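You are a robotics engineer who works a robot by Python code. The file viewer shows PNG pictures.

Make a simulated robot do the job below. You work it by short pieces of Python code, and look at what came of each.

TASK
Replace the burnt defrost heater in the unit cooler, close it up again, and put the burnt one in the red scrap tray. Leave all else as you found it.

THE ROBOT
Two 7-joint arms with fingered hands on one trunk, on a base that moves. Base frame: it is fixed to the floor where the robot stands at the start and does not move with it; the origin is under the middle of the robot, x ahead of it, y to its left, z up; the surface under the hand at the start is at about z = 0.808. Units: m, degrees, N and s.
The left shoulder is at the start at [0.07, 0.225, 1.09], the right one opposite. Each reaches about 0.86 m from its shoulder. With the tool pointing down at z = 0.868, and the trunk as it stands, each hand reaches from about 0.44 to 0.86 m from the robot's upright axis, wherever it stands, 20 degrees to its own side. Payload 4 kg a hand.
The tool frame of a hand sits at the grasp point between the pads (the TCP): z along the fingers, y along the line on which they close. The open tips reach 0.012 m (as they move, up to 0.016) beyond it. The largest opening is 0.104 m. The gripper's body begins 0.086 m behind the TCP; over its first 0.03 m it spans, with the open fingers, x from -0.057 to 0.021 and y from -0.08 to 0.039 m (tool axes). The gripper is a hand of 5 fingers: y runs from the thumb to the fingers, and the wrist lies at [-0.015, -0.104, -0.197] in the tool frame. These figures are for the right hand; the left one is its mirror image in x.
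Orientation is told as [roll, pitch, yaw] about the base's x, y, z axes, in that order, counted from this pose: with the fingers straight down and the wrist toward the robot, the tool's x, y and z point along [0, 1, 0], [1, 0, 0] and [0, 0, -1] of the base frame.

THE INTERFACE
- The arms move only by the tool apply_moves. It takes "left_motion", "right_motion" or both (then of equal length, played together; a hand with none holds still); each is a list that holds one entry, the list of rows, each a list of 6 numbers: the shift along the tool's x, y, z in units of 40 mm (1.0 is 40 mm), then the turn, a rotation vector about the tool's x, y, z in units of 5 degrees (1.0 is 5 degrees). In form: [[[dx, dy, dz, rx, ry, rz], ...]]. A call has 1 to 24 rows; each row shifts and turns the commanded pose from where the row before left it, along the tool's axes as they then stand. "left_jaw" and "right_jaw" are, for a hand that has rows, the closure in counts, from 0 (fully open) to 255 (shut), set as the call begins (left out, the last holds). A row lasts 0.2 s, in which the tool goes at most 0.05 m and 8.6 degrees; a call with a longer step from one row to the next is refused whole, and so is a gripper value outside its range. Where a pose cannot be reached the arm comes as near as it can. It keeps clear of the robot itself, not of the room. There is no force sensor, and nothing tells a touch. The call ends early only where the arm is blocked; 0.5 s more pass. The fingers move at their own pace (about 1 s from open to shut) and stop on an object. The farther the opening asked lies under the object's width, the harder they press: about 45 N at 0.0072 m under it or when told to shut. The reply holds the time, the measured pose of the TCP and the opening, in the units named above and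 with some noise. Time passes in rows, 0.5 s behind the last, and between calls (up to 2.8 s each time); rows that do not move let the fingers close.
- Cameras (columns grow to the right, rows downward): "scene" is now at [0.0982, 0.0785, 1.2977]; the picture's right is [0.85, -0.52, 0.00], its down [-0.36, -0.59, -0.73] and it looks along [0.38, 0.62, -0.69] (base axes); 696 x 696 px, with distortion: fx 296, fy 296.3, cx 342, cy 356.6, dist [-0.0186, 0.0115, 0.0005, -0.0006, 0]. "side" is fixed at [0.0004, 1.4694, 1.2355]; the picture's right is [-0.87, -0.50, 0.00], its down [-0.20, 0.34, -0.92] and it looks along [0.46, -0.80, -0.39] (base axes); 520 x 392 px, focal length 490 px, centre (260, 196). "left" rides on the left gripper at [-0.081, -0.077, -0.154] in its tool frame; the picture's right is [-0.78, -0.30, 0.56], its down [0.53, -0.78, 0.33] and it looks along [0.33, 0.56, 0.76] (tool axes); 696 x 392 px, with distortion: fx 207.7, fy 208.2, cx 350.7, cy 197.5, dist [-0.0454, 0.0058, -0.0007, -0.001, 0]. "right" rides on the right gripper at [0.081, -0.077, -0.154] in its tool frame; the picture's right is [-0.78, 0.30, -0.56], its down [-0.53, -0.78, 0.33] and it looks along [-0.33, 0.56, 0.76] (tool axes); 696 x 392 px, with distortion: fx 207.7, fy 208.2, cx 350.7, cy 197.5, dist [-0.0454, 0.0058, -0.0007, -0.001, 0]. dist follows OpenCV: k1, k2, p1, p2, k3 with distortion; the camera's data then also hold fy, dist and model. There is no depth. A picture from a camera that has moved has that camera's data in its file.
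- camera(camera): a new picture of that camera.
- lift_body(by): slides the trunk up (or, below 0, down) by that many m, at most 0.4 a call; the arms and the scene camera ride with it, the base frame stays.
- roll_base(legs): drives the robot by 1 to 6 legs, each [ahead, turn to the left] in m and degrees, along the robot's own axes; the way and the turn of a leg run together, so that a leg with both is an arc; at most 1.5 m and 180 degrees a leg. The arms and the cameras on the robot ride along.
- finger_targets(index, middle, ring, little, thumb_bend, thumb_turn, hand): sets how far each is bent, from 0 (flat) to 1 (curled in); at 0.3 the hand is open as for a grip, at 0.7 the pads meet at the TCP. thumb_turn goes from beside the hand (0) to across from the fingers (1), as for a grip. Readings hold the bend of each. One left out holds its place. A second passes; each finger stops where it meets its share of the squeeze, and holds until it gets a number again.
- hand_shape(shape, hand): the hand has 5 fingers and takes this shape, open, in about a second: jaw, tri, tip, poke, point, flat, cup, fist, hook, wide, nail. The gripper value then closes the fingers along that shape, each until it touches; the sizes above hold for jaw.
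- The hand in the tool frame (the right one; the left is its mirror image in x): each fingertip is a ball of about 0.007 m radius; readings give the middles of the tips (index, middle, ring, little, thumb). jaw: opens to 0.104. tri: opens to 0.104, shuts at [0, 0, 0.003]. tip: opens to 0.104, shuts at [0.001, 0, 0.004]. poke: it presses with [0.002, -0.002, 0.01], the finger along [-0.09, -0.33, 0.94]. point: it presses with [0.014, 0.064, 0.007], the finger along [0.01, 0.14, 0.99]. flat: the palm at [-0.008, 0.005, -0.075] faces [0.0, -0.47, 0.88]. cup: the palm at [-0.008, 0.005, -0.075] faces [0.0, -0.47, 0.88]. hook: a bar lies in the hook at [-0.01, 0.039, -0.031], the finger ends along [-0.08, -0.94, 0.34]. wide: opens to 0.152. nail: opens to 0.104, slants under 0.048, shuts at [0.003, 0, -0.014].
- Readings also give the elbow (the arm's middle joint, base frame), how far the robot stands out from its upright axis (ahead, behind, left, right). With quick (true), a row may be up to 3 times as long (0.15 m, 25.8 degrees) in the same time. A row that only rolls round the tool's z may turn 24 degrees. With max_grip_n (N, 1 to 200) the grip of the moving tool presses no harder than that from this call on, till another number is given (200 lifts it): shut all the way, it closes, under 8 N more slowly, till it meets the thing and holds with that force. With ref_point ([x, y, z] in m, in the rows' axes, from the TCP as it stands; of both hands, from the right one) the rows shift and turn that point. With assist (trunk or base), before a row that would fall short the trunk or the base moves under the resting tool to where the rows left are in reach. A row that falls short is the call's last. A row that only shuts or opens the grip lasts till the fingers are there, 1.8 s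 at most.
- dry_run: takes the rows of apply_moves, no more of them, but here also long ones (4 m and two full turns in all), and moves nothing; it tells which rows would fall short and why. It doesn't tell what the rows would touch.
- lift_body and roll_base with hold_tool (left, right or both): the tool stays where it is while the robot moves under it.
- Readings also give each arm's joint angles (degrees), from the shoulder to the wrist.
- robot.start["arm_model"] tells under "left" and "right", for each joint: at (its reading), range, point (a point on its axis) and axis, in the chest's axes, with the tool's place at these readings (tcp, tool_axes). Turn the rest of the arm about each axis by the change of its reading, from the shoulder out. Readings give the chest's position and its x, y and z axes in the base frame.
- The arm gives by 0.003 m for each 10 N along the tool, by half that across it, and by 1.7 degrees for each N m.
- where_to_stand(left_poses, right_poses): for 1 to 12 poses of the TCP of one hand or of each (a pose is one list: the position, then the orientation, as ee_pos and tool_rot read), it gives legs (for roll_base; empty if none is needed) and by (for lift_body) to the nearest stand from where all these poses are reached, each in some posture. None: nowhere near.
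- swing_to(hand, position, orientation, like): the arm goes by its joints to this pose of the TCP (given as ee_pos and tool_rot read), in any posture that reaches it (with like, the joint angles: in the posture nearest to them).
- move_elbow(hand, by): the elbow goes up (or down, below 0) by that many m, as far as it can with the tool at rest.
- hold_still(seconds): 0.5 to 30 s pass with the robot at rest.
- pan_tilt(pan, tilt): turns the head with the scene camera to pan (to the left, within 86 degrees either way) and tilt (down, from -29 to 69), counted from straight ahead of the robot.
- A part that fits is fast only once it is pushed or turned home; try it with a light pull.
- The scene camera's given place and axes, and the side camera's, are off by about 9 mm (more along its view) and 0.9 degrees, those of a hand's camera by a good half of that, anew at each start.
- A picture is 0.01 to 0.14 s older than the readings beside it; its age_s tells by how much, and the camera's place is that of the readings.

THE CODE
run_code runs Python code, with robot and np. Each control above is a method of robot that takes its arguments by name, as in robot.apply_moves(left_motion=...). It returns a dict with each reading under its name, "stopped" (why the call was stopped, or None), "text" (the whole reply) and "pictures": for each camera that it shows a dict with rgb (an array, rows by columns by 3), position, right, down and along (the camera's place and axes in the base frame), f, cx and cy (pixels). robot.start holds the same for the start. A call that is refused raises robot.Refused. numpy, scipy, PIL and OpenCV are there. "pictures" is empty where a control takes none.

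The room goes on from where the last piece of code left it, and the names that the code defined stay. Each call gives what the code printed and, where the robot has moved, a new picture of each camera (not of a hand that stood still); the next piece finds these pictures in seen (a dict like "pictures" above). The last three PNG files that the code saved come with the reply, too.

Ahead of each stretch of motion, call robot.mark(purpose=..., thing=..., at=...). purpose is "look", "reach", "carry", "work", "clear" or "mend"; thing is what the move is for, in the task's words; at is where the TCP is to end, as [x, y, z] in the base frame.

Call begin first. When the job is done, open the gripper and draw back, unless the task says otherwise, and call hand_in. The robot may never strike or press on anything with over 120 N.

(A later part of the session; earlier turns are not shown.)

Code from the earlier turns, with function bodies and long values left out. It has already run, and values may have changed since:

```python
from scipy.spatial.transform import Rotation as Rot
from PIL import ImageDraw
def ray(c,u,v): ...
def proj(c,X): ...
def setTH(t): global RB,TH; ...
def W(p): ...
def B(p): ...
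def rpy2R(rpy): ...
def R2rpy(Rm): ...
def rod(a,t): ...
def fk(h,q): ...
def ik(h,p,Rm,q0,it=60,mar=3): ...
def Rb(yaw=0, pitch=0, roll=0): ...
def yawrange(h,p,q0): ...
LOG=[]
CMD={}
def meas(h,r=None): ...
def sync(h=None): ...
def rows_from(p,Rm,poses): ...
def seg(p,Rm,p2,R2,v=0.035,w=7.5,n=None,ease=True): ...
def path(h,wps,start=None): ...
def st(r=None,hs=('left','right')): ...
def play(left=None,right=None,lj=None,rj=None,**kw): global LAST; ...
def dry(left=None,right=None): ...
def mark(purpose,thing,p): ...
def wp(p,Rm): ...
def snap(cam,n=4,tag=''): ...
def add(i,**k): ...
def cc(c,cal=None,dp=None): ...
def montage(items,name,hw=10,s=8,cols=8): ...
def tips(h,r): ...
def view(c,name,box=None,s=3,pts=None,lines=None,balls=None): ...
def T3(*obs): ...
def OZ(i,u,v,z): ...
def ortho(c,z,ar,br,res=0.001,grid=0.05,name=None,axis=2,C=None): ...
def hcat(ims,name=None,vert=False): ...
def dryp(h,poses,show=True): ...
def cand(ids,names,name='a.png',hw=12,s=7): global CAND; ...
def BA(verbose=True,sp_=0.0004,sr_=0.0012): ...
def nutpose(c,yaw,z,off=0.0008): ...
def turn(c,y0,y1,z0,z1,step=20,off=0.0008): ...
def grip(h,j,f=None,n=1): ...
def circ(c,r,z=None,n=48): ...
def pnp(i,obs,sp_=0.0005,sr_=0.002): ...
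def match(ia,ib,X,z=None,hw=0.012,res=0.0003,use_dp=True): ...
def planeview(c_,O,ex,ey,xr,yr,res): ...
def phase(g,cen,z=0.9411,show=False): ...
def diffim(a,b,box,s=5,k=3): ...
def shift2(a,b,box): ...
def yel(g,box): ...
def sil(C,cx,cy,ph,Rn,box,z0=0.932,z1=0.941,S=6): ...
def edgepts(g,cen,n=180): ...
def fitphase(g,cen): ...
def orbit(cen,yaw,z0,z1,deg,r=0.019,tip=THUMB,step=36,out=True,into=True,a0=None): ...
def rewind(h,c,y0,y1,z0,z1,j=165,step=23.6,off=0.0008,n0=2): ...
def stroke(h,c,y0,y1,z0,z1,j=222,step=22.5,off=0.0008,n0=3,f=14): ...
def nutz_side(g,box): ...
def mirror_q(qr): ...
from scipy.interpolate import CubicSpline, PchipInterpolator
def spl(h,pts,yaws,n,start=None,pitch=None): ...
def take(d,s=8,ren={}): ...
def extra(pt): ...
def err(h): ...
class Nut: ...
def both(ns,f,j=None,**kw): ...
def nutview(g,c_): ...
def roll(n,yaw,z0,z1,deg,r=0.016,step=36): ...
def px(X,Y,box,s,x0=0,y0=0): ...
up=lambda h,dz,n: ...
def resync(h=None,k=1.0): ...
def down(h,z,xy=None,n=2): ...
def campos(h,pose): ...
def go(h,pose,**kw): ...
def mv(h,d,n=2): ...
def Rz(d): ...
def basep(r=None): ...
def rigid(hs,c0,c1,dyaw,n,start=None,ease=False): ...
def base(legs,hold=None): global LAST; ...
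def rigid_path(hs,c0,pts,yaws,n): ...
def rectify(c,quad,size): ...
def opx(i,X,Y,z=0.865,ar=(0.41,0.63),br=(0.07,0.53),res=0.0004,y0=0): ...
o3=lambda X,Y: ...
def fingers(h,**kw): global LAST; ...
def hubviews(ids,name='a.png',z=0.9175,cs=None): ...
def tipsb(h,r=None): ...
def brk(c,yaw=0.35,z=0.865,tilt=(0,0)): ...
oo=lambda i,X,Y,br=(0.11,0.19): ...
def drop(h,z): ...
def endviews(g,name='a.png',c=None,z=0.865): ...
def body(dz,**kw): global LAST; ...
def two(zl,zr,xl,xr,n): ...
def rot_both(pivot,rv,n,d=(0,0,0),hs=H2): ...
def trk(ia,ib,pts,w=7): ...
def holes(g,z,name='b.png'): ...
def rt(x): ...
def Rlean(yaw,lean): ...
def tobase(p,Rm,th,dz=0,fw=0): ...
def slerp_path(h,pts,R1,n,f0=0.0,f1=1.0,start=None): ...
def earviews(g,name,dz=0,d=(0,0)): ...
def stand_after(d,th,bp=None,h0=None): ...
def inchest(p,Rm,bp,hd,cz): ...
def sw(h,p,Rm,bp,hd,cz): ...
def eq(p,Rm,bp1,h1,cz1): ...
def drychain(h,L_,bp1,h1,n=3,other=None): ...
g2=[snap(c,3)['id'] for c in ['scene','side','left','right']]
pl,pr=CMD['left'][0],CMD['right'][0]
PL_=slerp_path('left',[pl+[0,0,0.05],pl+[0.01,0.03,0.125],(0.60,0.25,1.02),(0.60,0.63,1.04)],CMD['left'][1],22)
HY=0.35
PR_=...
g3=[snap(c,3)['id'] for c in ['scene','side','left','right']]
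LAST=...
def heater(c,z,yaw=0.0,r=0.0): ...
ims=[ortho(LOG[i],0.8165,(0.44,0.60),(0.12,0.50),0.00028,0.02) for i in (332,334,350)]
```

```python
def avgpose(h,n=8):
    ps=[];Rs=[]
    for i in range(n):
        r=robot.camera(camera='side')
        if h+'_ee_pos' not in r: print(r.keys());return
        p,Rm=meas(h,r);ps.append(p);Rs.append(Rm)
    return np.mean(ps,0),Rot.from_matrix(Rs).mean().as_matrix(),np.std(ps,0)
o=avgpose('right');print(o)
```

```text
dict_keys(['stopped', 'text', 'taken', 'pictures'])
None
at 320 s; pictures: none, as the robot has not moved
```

```python
resync('right',0.7)
HG=np.array([0.5193,0.3156])
play(right=down('right',0.828,HG,n=4),rj=20)
st(hs=['right']);print(LAST['right_fingertips']);print(tipsb('right'))
g=[snap(c,4)['id'] for c in ['scene','side','left','right']];print(g)
view(LOG[g[3]],'b.png',(150,100,450,392),4,lines=[heater((0.5193,0.1475),0.8175,0.35)],balls=tipsb('right')[[0,1,4]])
```

```text
right p [0.52   0.3139 0.827 ] rpy [ 0.3 -0.4  0.6] err mm [ 0.7 -1.7 -1. ] deg [ 0.3 -0.4  0.3] gap 0.096 q [62.9, -1.5, -115.0, 117.3, -159.3, 98.8, -66.2]
t 321.6 stopped None chest [0.2175 0.2824 1.2282] base [0.0932, 0.347, 10.7]
[[0.0079, 0.0553, 0.0042], [-0.0089, 0.0554, 0.0037], [-0.0254, -0.0071, -0.0546], [-0.036, -0.0079, -0.0615], [0.0005, -0.0567, 0.0037]]
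[[0.5752 0.3224 0.8232]
 [0.5755 0.3056 0.8236]
 [0.5128 0.2882 0.8814]
 [0.512  0.2775 0.8883]
 [0.4633 0.3139 0.8229]]
[351, 352, 353, 354]
at 322 s; pictures: scene, right, side, b.png
```

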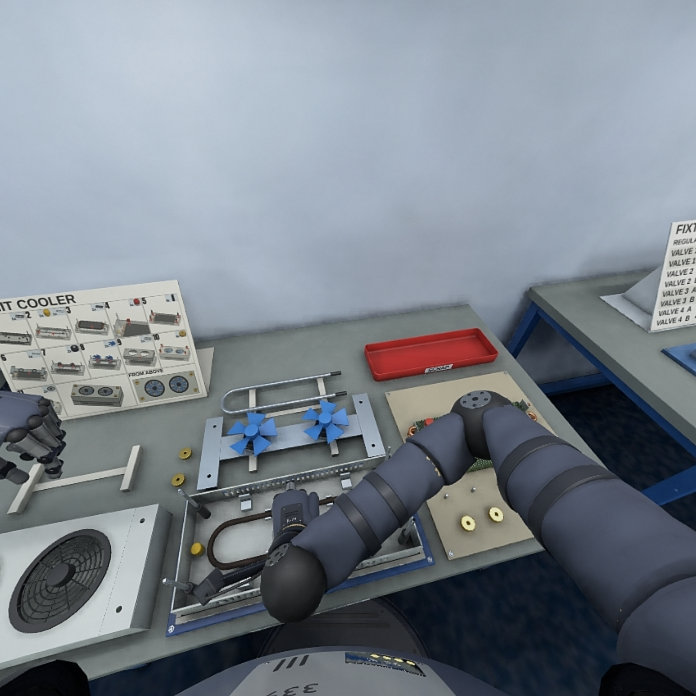

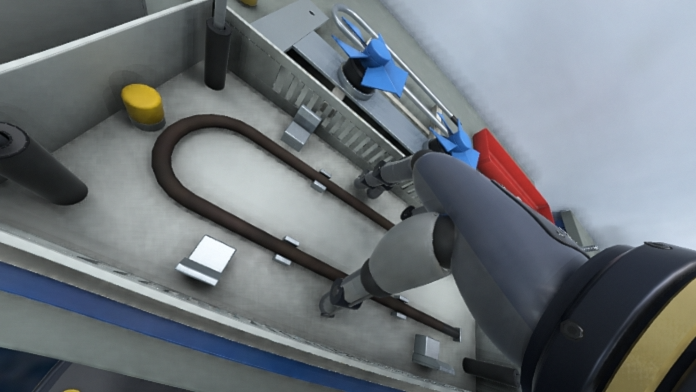

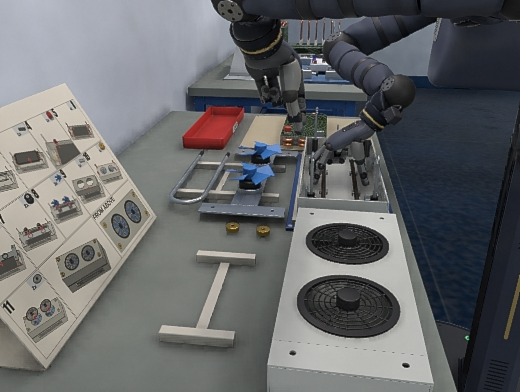

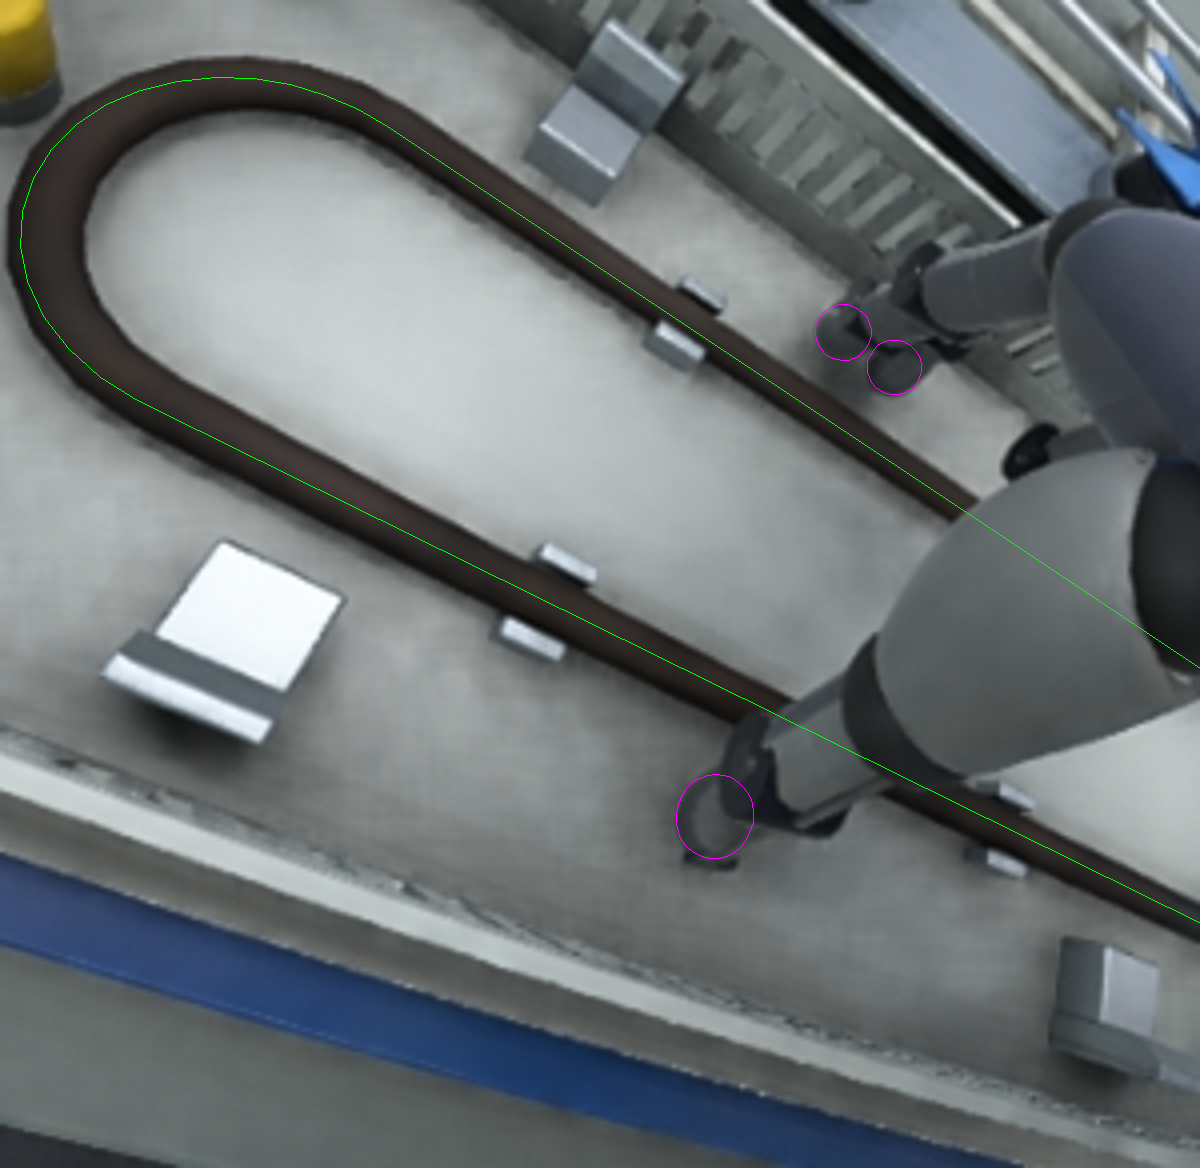

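```python
play(right=mv('right',(0,0,-0.003),1))
play(right=[CMD['right']],rj=255,max_grip_n=20)
st(hs=['right']);print(LAST['right_fingertips']);print(tipsb('right'))
g1=[snap(c,4)['id'] for c in ['scene','side','left','right']];print(g1)
view(LOG[g1[3]],'b.png',(150,100,470,392),4,lines=[heater((0.5193,0.1475),0.8175,0.35)],balls=tipsb('right')[[0,1,4]])
```

```text
right p [0.5198 0.3151 0.8252] rpy [ 0.4 -0.4  0.5] err mm [ 0.5 -0.5  0.2] deg [ 0.4 -0.4  0.2] gap 0.0786 q [62.8, -1.6, -115.3, 116.9, -159.6, 98.5, -66.0]
t 324.1 stopped None chest [0.22   0.2812 1.2279] base [0.0932, 0.347, 10.7]
[[0.0085, 0.0422, 0.0041], [-0.0087, 0.0434, 0.0039], [-0.025, -0.0071, -0.0613], [-0.0364, -0.007, -0.0667], [0.0001, -0.0467, 0.0038]]
[[0.562  0.324  0.8215]
 [0.5633 0.3068 0.8215]
 [0.5125 0.2896 0.8863]
 [0.5127 0.2782 0.8916]
 [0.4731 0.3148 0.8211]]
[355, 356, 357, 358]
at 324 s; pictures: scene, right, side, b.png
```

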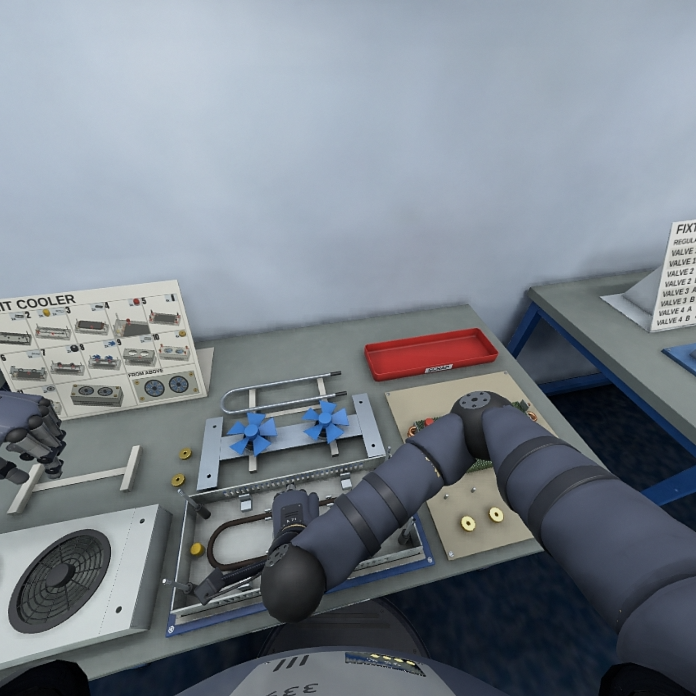

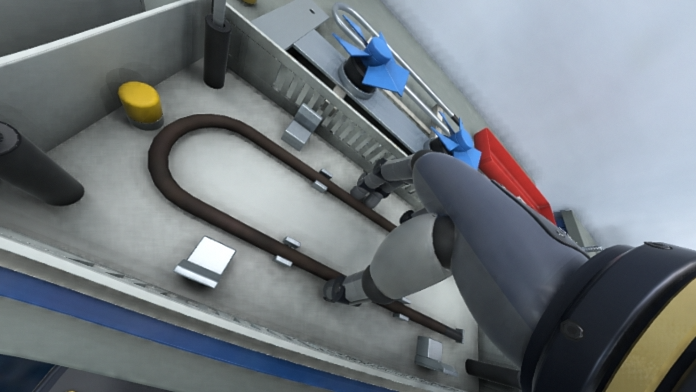

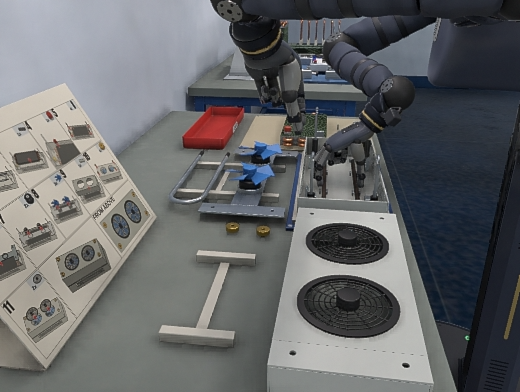

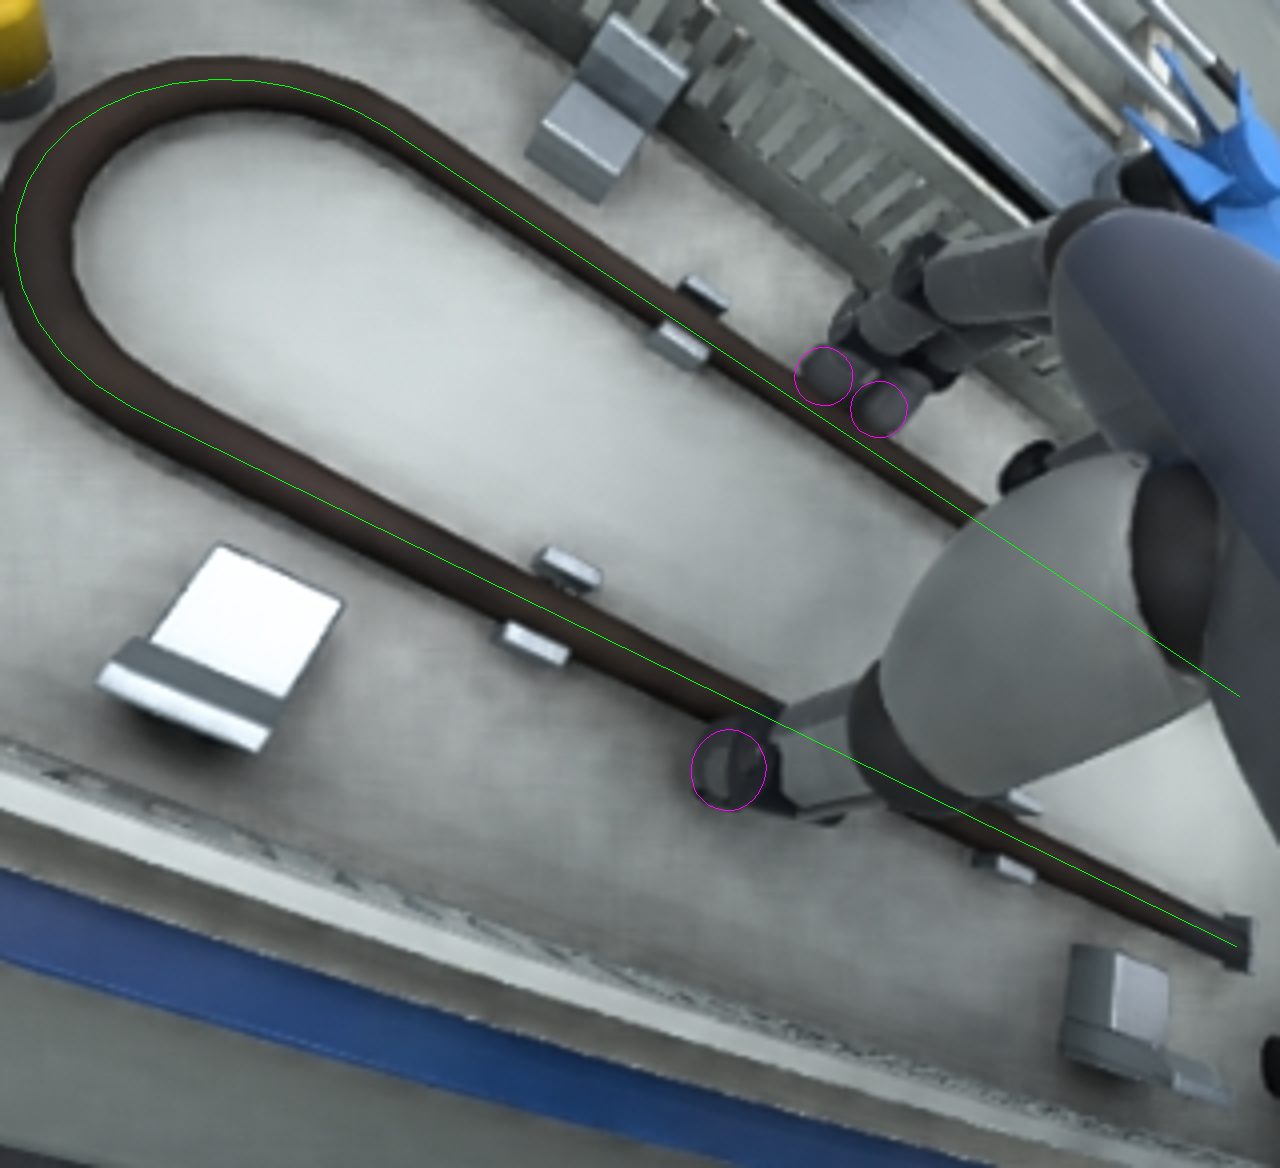

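```python
from scipy.ndimage import map_coordinates,gaussian_filter1d
from scipy.optimize import least_squares
def hmodel(x,s,L=0.2815,Rr=0.035):
    "x=(a,b,z,rx,ry,rz deg) of the point 0.168 from the open ends on the mid line; s = arc parameter from near end"
    s=np.asarray(s,float);P=np.zeros((len(s),3));T=np.zeros((len(s),3));arc=np.pi*Rr
    for i,t in enumerate(s):
        if t<=L: P[i]=[-Rr,t,0];T[i]=[0,1,0]
        elif t<=L+arc: u=(t-L)/Rr;P[i]=[-Rr*np.cos(u),L+Rr*np.sin(u),0];T[i]=[np.sin(u),np.cos(u),0]
        else: P[i]=[Rr,L-(t-L-arc),0];T[i]=[0,-1,0]
    Q=Rot.from_rotvec(x[3:6],degrees=True).as_matrix()
    return (P-[0,0.168,0])@Q.T+x[:3],T@Q.T
def hedges(C,x,s,r=0.0045,**kw):
    P,T=hmodel(x,s,**kw);V=P-C['position'];N=np.cross(T,V);N/=np.linalg.norm(N,axis=1)[:,None]
    return proj(C,P+r*N),proj(C,P-r*N),proj(C,P)
def hfit(c,x0,ranges,dark=True,win=3.0,it=4,C=None,r0=0.0045,fixr=False,name=None,box=None,sc=3,prior=None,step=0.004):
    C=C or cc(c);G=c['rgb'].astype(float).mean(2)
    s=np.concatenate([np.arange(a,b,step) for a,b in ranges]);x=np.r_[x0,r0]
    for k in range(it):
        E1,E2,M=hedges(C,x,s,x[6]);obs=[]
        for side,E in enumerate((E1,E2)):
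            Ea=hedges(C,x,s+0.001,x[6])[side];tg=Ea-E;tg/=np.linalg.norm(tg,axis=1)[:,None];n=np.c_[-tg[:,1],tg[:,0]]
            n*=np.sign(((E-M)*n).sum(1))[:,None]
            w=win if k<2 else 1.8
            t=np.arange(-w,w+.01,0.2)
            for i in range(len(s)):
                if not(3<E[i,0]<G.shape[1]-4 and 3<E[i,1]<G.shape[0]-4):continue
                pr=np.mean([map_coordinates(G,[(E[i,1]+t*n[i,1]+o*tg[i,1]),(E[i,0]+t*n[i,0]+o*tg[i,0])],order=1) for o in(-1,0,1)],0)
                d=gaussian_filter1d(pr,2,order=1)*(1 if dark else -1)
                if dark is None: d=abs(d)
                j=d.argmax()
                if 0<j<len(t)-1 and d[j]>0.8: obs.append((side,i,E[i]+t[j]*n[i],n[i]))
        si=np.array([o[0] for o in obs]);ii=np.array([o[1] for o in obs]);O=np.array([o[2] for o in obs]);Nn=np.array([o[3] for o in obs])
        def f(y):
            E=np.stack(hedges(C,y,s,y[6])[:2]);res=((E[si,ii]-O)*Nn).sum(1)
            ex=[(y[6]-r0)*(1e5 if fixr else 1e2)]
            if prior is not None: ex+=list((y[:6]-x0)*prior)
            return np.r_[res,ex]
        R_=least_squares(f,x,loss='soft_l1',f_scale=0.3,x_scale=[.001]*3+[.3]*3+[.001]);x=R_.x
    print('fit',x[:3].round(4),x[3:6].round(2),'r',round(x[6],4),'n',len(obs),'med',np.median(abs(R_.fun)).round(2))
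    if name is not None:
        box=box or (0,0,G.shape[1],G.shape[0]);im=view(c,None,box,sc);d=ImageDraw.Draw(im)
        ss=np.arange(0,0.673,0.003)
        for E in hedges(C,x,ss,x[6])[:2]: d.line([tuple(p) for p in (E-box[:2]+0.5)*sc-0.5],fill=(0,255,0))
        for p in (O-box[:2]+0.5)*sc-0.5: d.ellipse([p[0]-1,p[1]-1,p[0]+1,p[1]+1],fill=(255,0,0))
        im.save(name)
    return x
x0=np.array([0.5193,0.3155,0.8175,0,0,0.35])
HR=[(0.008,0.075),(0.18,0.2),(0.225,0.445),(0.475,0.49),(0.53,0.55)]
xa=hfit(LOG[350],x0,[(0.008,0.05),(0.125,0.2),(0.225,0.445),(0.475,0.565)])
xb=hfit(LOG[354],x0,HR)
xc=hfit(LOG[358],x0,HR,name='b.png',box=(130,100,480,360),sc=4)
print(meas('right',LOG[354]['r'])[0],meas('right',LOG[358]['r'])[0])
```

```text
fit [0.5193 0.3143 0.8204] [-0.01  2.09  0.17] r 0.0048 n 216 med 0.01
fit [0.52   0.3135 0.8177] [0.03 0.71 0.1 ] r 0.0048 n 176 med 0.01
fit [0.5193 0.314  0.8187] [-0.03  0.66  0.11] r 0.0048 n 176 med 0.01
[0.52   0.3139 0.827 ] [0.5198 0.3151 0.8252]
at 324 s; pictures: b.png
```

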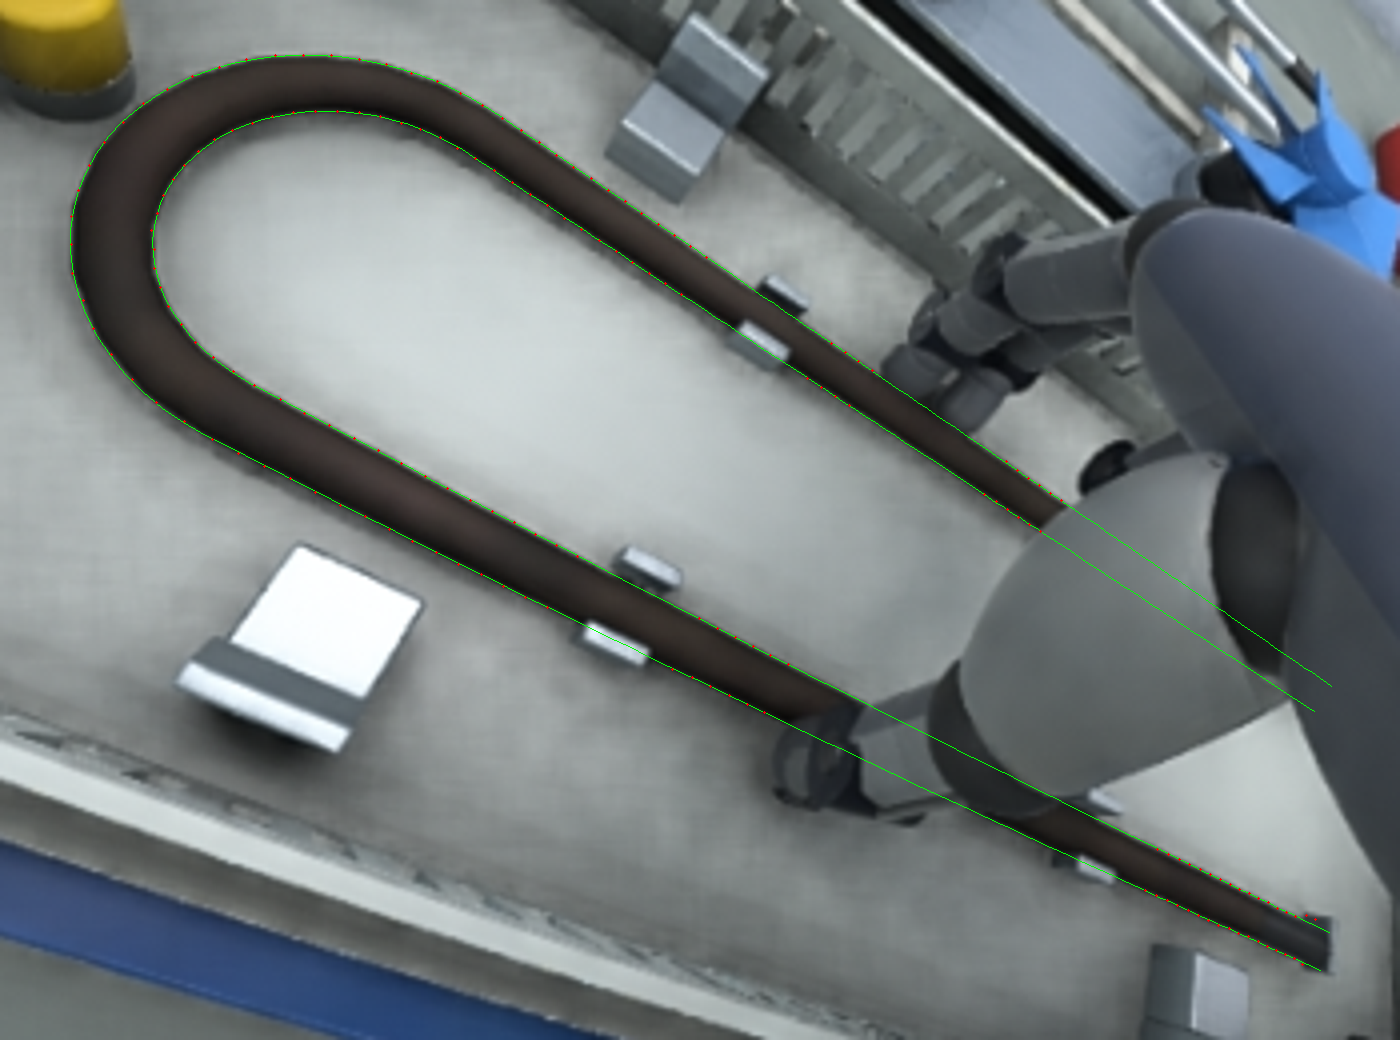

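```python
def inhand(c,x,h='right'):
    p,Rm=meas(h,c['r']);Q=Rot.from_rotvec(x[3:6],degrees=True).as_matrix()
    return Rm.T@(x[:3]-p),Rm.T@Q
def fromhand(c,ih,h='right',pose=None):
    p,Rm=pose or meas(h,c['r']);return np.r_[p+Rm@ih[0],Rot.from_matrix(Rm@ih[1]).as_rotvec(degrees=True)]
def showih(ih): print('in hand',(ih[0]*1000).round(1),Rot.from_matrix(Rb(0)@ih[1]).as_rotvec(degrees=True).round(2))
HEAT_GRIP=CMD['right'];HEAT_SEAT_G=g1;IH0=inhand(LOG[358],xc);showih(IH0)
mark('carry','burnt defrost heater',(0.9005,-0.114,0.818))
play(right=mv('right',(0,0,0.015),4))
st(hs=['right']);print(LAST['right_fingertips'])
g=[snap(c,4)['id'] for c in ['scene','side','left','right']];print(g)
c=LOG[g[3]];x=hfit(c,fromhand(c,IH0),HR,win=6,it=6,name='b.png',box=(130,100,480,360),sc=4);IH1=inhand(c,x);showih(IH1)
```

```text
in hand [-1.1 -0.5  6.5] [-0.43  1.06 -0.4 ]
right p [0.5181 0.3152 0.8394] rpy [ 0.4 -0.3  0.6] err mm [-1.2 -0.4 -0.6] deg [ 0.4 -0.3  0.3] gap 0.0784 q [63.9, -1.8, -113.8, 118.7, -157.9, 100.1, -66.3]
t 325.4 stopped None chest [0.2196 0.2814 1.2279] base [0.0931, 0.347, 10.7]
[[0.0083, 0.0418, 0.0046], [-0.0079, 0.0425, 0.002], [-0.0248, -0.0049, -0.066], [-0.0372, -0.0045, -0.0703], [-0.0006, -0.0473, 0.0034]]
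[359, 360, 361, 362]
fit [0.5157 0.3144 0.8338] [-1.43  1.43  0.06] r 0.0048 n 172 med 0.01
in hand [-0.8 -2.4  5.6] [-1.82  1.74 -0.54]
at 325 s; pictures: scene, right, side, b.png
```

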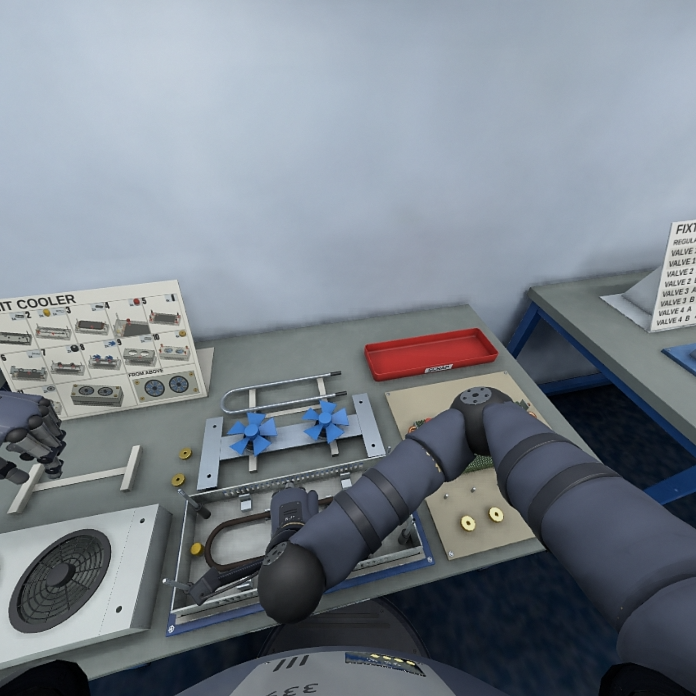

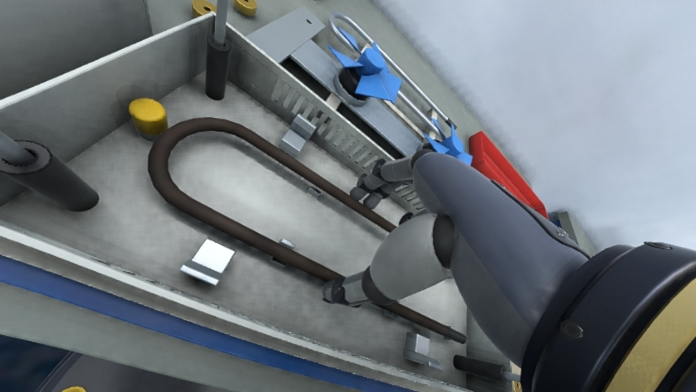

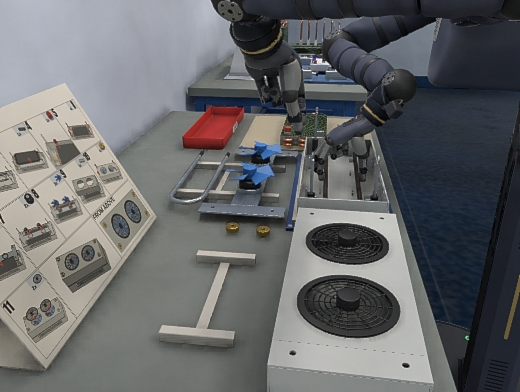

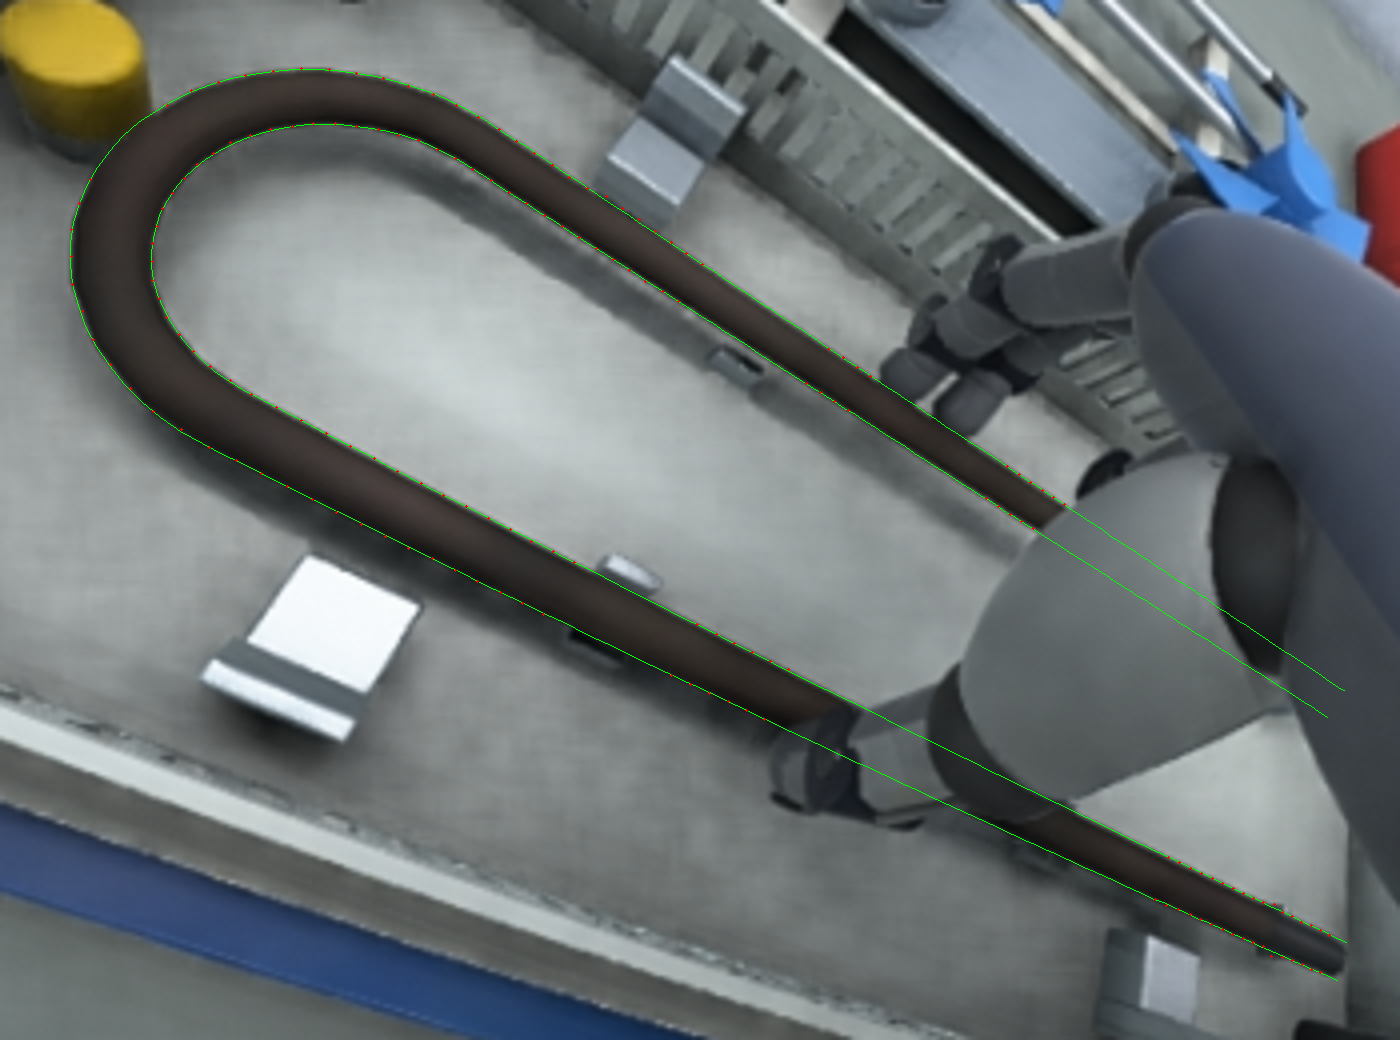

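```python
p=CMD['right'][0]
P1=slerp_path('right',[p+[0,0,0.06],p+[0.005,-0.002,0.125],p+[0.06,-0.06,0.145],(0.80,0.02,0.955),(0.895,-0.115,0.895),(0.902,-0.122,0.862)],Rb(0.2),24,f0=0.3)
u=[np.linalg.norm(a[0]-b[0]) for a,b in zip([CMD['right']]+P1,P1)];print(np.round(u,3))
P2=P1+seg(*P1[-1],(0.902,-0.122,0.814),Rb(0.2),n=2)
r=dry(right=P2)
for q in P1[:10]: print(q[0].round(3))
```

```text
[0.031 0.031 0.036 0.027 0.022 0.037 0.034 0.031 0.031 0.031 0.031 0.031 0.031 0.031 0.031 0.031 0.03  0.032 0.035 0.036 0.033 0.029 0.023 0.032]
right hand would fall short: row 23, 24 (row 23: joint 7 at its end (1 is at the shoulder); short by 0.019 m and 0.0 degrees; another posture of the arm reaches the last pose; with assist the robot looks for a place from which the rows are in reach)
right fingertips at the last pose, as now bent (base frame): [[0.915, 0.262, 0.81], [0.922, 0.248, 0.811], [0.885, 0.213, 0.879], [0.89, 0.202, 0.884], [0.837, 0.22, 0.809]]
[0.519 0.316 0.871]
[0.519 0.316 0.902]
[0.521 0.315 0.938]
[0.524 0.314 0.964]
[0.537 0.301 0.976]
[0.562 0.274 0.983]
[0.585 0.249 0.985]
[0.606 0.227 0.984]
[0.628 0.205 0.983]
[0.65  0.183 0.981]
at 325 s; pictures: scene, side
```

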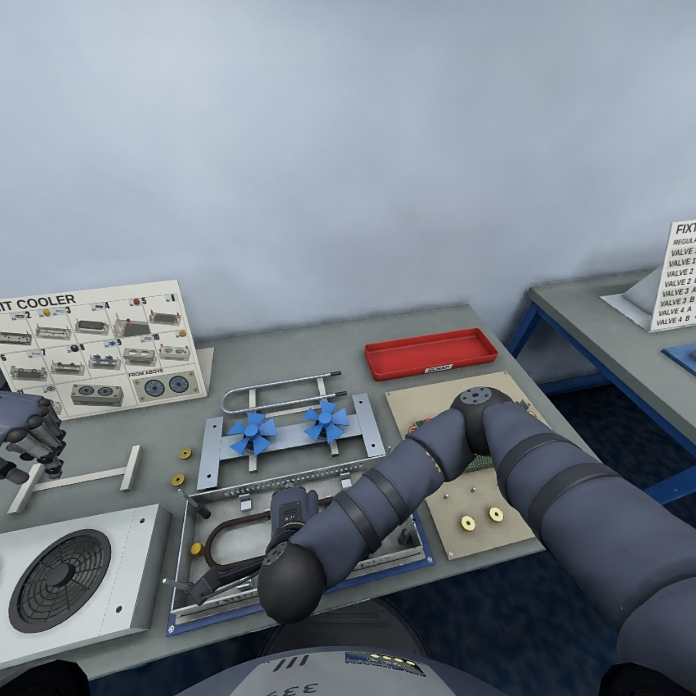

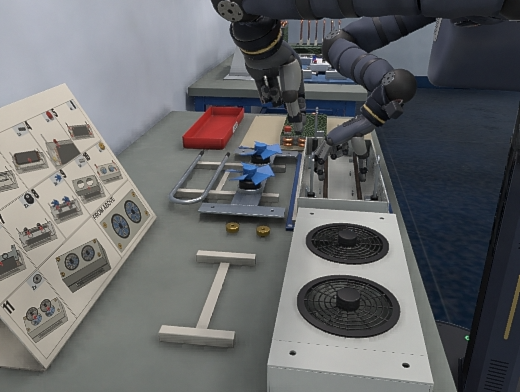

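```python
def ease_path(h,pts,R1,n,f0=0.0,f1=1.0,start=None,k=0.45):
    p0,R0_=start or CMD[h];Pn=np.array([p0]+[np.array(p,float) for p in pts]);s=np.r_[0,np.cumsum(np.linalg.norm(np.diff(Pn,axis=0),axis=1))];s/=s[-1]
    f=PchipInterpolator(s,Pn);rv=Rot.from_matrix(R0_.T@R1).as_rotvec();u=np.arange(1,n+1)/n;u=(1-k)*u+k*(1-np.cos(np.pi*u))/2
    return [(f(t),R0_@Rot.from_rotvec(rv*np.clip((t-f0)/(f1-f0),0,1)).as_matrix()) for t in u]
P1=ease_path('right',[p+[0,0,0.06],p+[0.005,-0.002,0.125],p+[0.06,-0.06,0.145],(0.80,0.02,0.965),(0.902,-0.122,0.925)],Rb(0.2),22,f0=0.3)
print(np.round([np.linalg.norm(a[0]-b[0]) for a,b in zip([CMD['right']]+P1,P1)],3))
r=dry(right=P1+[(P1[-1][0]-[0,0,0.01],P1[-1][1])])
if 'every row is in reach' in r['text']:
    play(right=P1);st()
    body(-0.07);st()
    g=[snap(c,4)['id'] for c in ['scene','side','left','right']];print(g)
    c=LOG[g[3]];x=hfit(c,fromhand(c,IH1),HR,win=4,it=5,name='b.png',box=(100,40,520,392),sc=3);IH2=inhand(c,x);showih(IH2)
```

```text
[0.019 0.023 0.026 0.034 0.025 0.028 0.044 0.038 0.039 0.04  0.041 0.041 0.04  0.039 0.038 0.036 0.034 0.031 0.029 0.026 0.023 0.02 ]
every row is in reach
right fingertips at the last pose, as now bent (base frame): [[0.915, 0.262, 0.911], [0.921, 0.247, 0.912], [0.885, 0.212, 0.981], [0.889, 0.201, 0.986], [0.836, 0.219, 0.91]]
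left p [0.5998 0.6276 1.04  ] rpy [-15.2  -0.8 -92.8] err mm [-0.2 -2.4 -0. ] deg [-0.   0.2  0.1] gap 0.0268 q [70.8, 99.2, -73.7, 106.2, 132.4, -88.9, -70.1]
right p [ 0.9008 -0.121   0.926 ] rpy [ 0.4 -0.3  0.6] err mm [-1.2  1.   1. ] deg [ 0.4 -0.3  0.4] gap 0.0794 q [81.6, 30.6, -94.2, 50.3, -96.3, 41.8, -169.4]
t 330.3 stopped None chest [0.2182 0.2816 1.2264] base [0.0932, 0.347, 10.7]
left p [0.6001 0.6262 0.9716] rpy [-15.2  -0.8 -92.8] err mm [ 0.1 -3.8  1.6] deg [-0.   0.2  0.1] gap 0.0268 q [76.6, 98.9, -79.4, 106.2, 131.5, -89.1, -69.9]
right p [ 0.9004 -0.1215  0.8557] rpy [ 0.4 -0.4  0.6] err mm [-1.6  0.5  0.7] deg [ 0.4 -0.4  0.4] gap 0.0788 q [81.0, 30.5, -93.8, 50.2, -96.9, 41.5, -169.3]
t 331.8 stopped None chest [0.2176 0.2812 1.1622] base [0.0932, 0.347, 10.7]
[363, 364, 365, 366]
fit [ 0.8995 -0.1207  0.8465] [-2.18 -1.7  -0.25] r 0.005 n 161 med 0.19
in hand [ 0.7 -0.9  9.2] [-2.59 -1.29 -0.83]
at 332 s; pictures: scene, right, left, side, b.png
```

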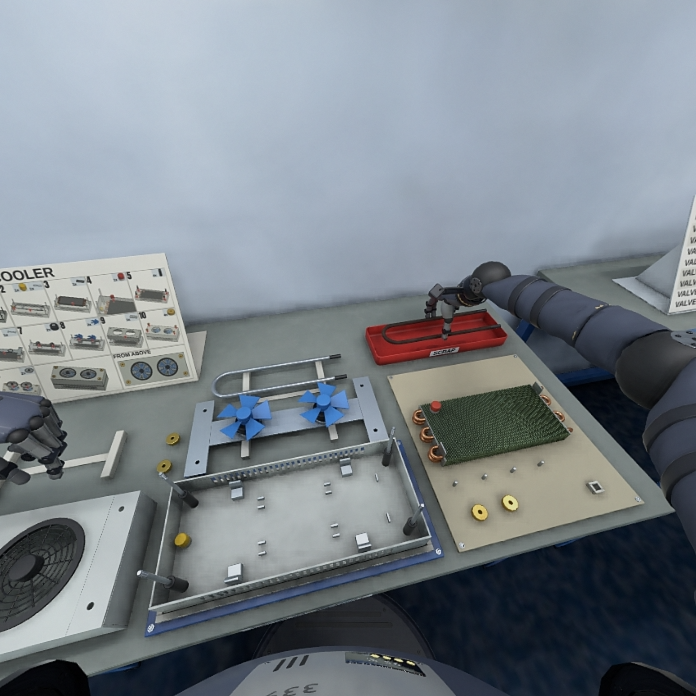

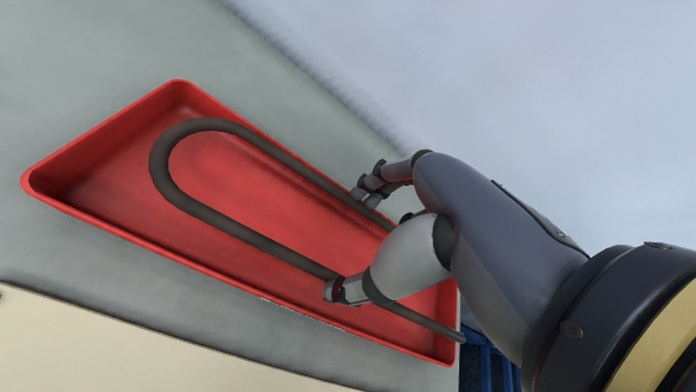

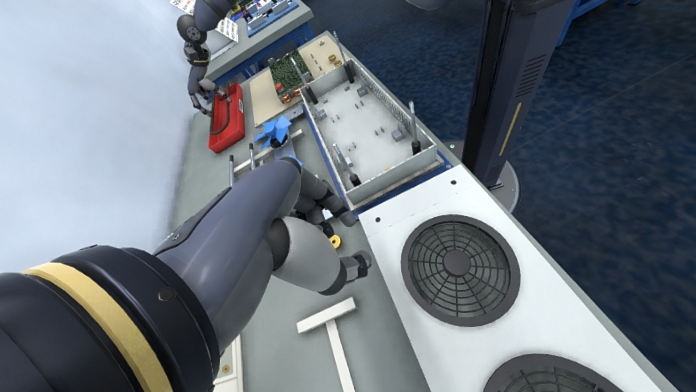

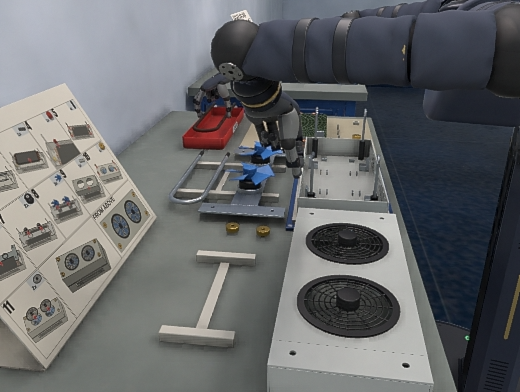

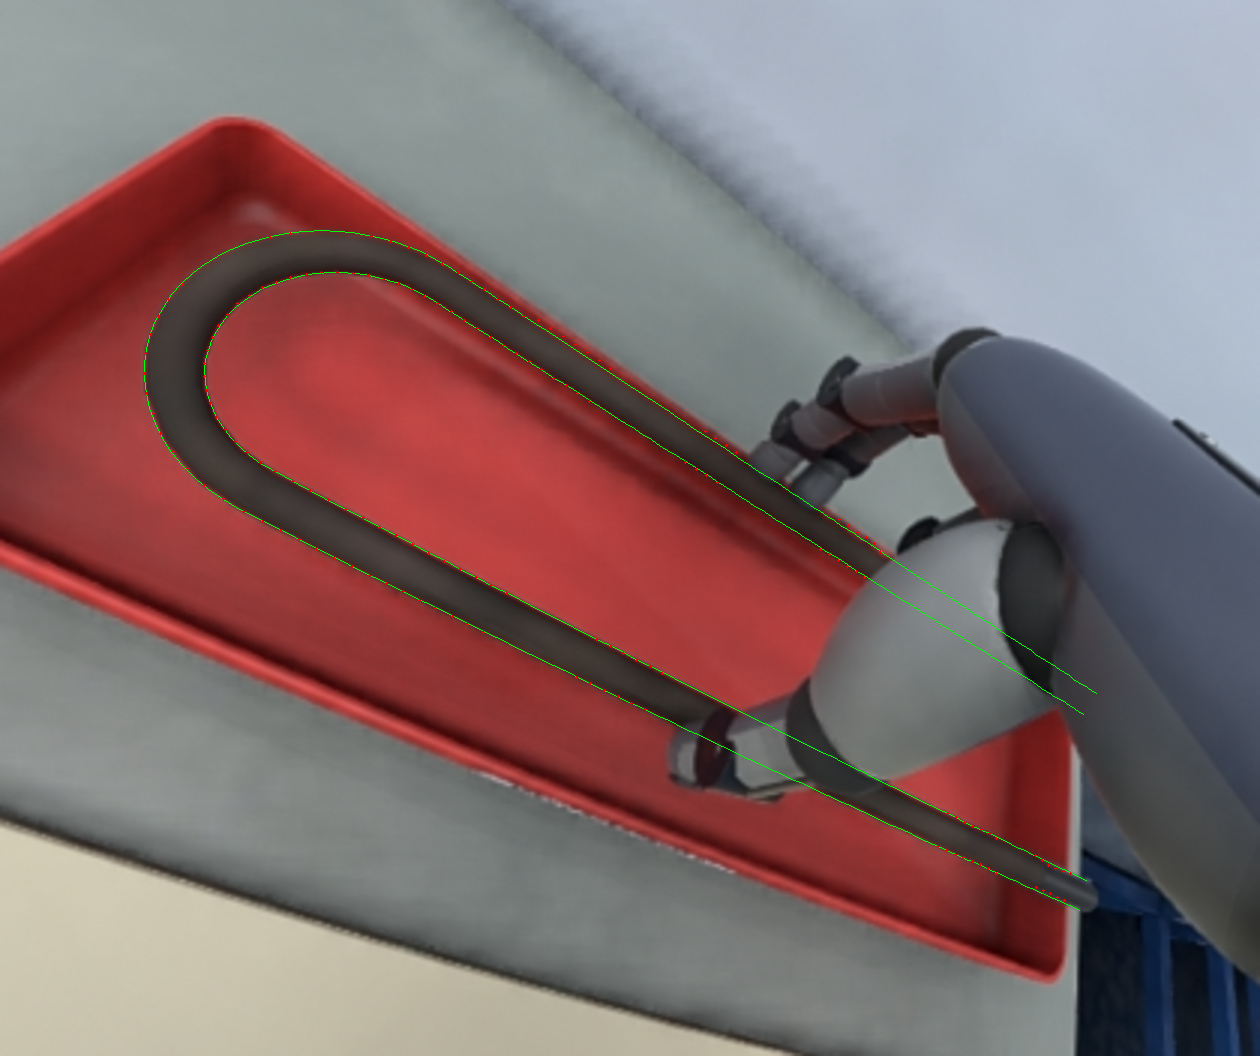

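```python
c=LOG[366];C=cc(c);p,_=meas('right',c['r'])
for uv in [(351,193),(361.7,174),(358,180),(381.7,159),(374,167)]:
    o,rr=ray(C,*uv)
    print(uv,[((o+rr*(p[1]+db-o[1])/rr[1])-p).round(4) for db in (0.008,0.014)])
ortho(c,0.83,(0.82,0.98),(-0.33,0.08),0.0003,0.01,name='a.png')
view(LOG[364],'b.png',(175,70,255,155),10)
print(tipsb('right'))
```

```text
(351, 193) [array([ 0.0487,  0.008 , -0.0159]), array([ 0.0381,  0.014 , -0.002 ])]
(361.7, 174) [array([ 0.0709,  0.008 , -0.0072]), array([0.0583, 0.014 , 0.006 ])]
(358, 180) [array([ 0.0642,  0.008 , -0.0108]), array([0.0522, 0.014 , 0.0027])]
(381.7, 159) [array([0.0723, 0.008 , 0.024 ]), array([0.0596, 0.014 , 0.0345])]
(374, 167) [array([0.0677, 0.008 , 0.0143]), array([0.0554, 0.014 , 0.0256])]
[[ 0.9421 -0.1127  0.8514]
 [ 0.9428 -0.1305  0.8521]
 [ 0.8953 -0.1468  0.9215]
 [ 0.8958 -0.1592  0.9257]
 [ 0.8541 -0.1224  0.8515]]
at 332 s; pictures: a.png, b.png
```

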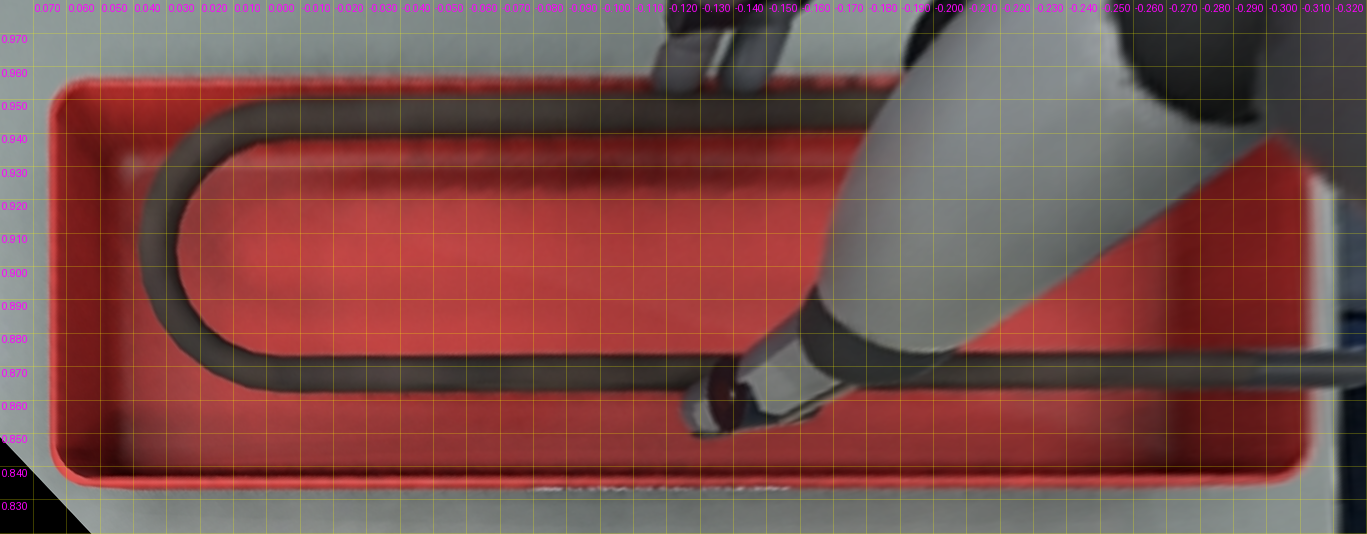

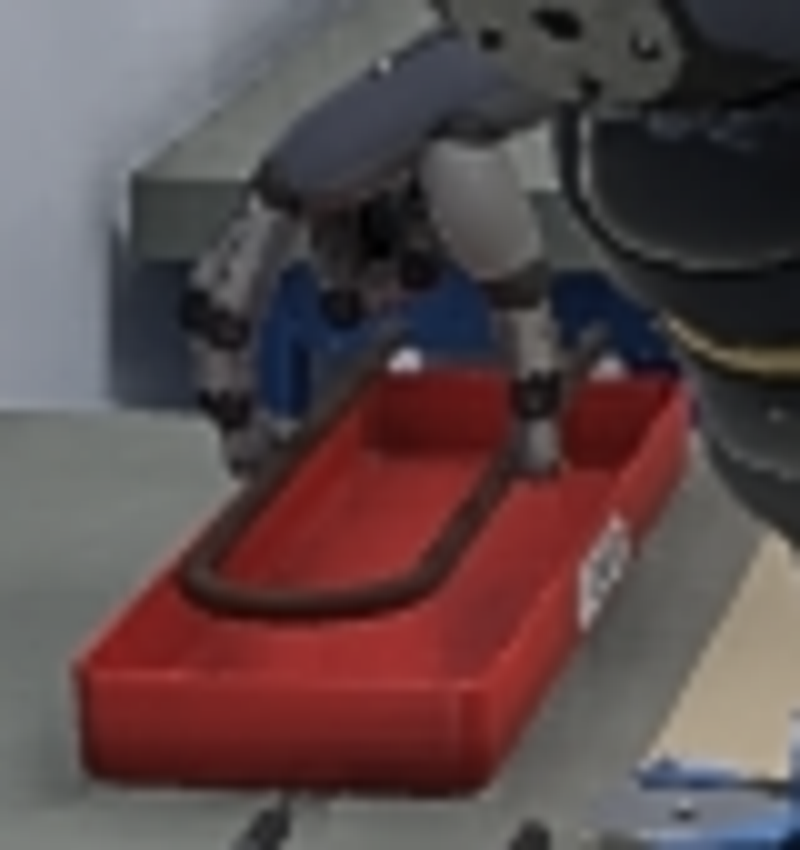

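```python
play(right=mv('right',(-0.006,0.0,-0.006),2))
body(-0.032);st(hs=['right'])
g=[snap(c,4)['id'] for c in ['scene','side','left','right']];print(g)
c=LOG[g[3]];x=hfit(c,fromhand(c,IH2),HR,win=5,it=5,name='b.png',box=(0,40,520,392),sc=2.5);showih(inhand(c,x))
print(tipsb('right'))
```

```text
right p [ 0.8965 -0.1227  0.8252] rpy [ 0.3 -1.5  0.4] err mm [ 0.5 -0.7  8.2] deg [ 0.3 -1.5  0.2] gap 0.0785 q [81.8, 32.3, -95.5, 53.6, -98.1, 40.1, -166.3]
t 333.6 stopped None chest [0.2168 0.2824 1.1249] base [0.0932, 0.347, 10.7]
[367, 368, 369, 370]
fit [ 0.895  -0.1226  0.8137] [-1.52 -2.1  -0.7 ] r 0.005 n 168 med 0.17
in hand [ 0.1 -1.8 11.5] [-1.84 -0.6  -1.08]
[[ 0.9383 -0.1141  0.8217]
 [ 0.938  -0.1313  0.8226]
 [ 0.8901 -0.1479  0.8909]
 [ 0.8904 -0.1603  0.8952]
 [ 0.8503 -0.1234  0.8201]]
at 334 s; pictures: scene, right, left, side, b.png
```

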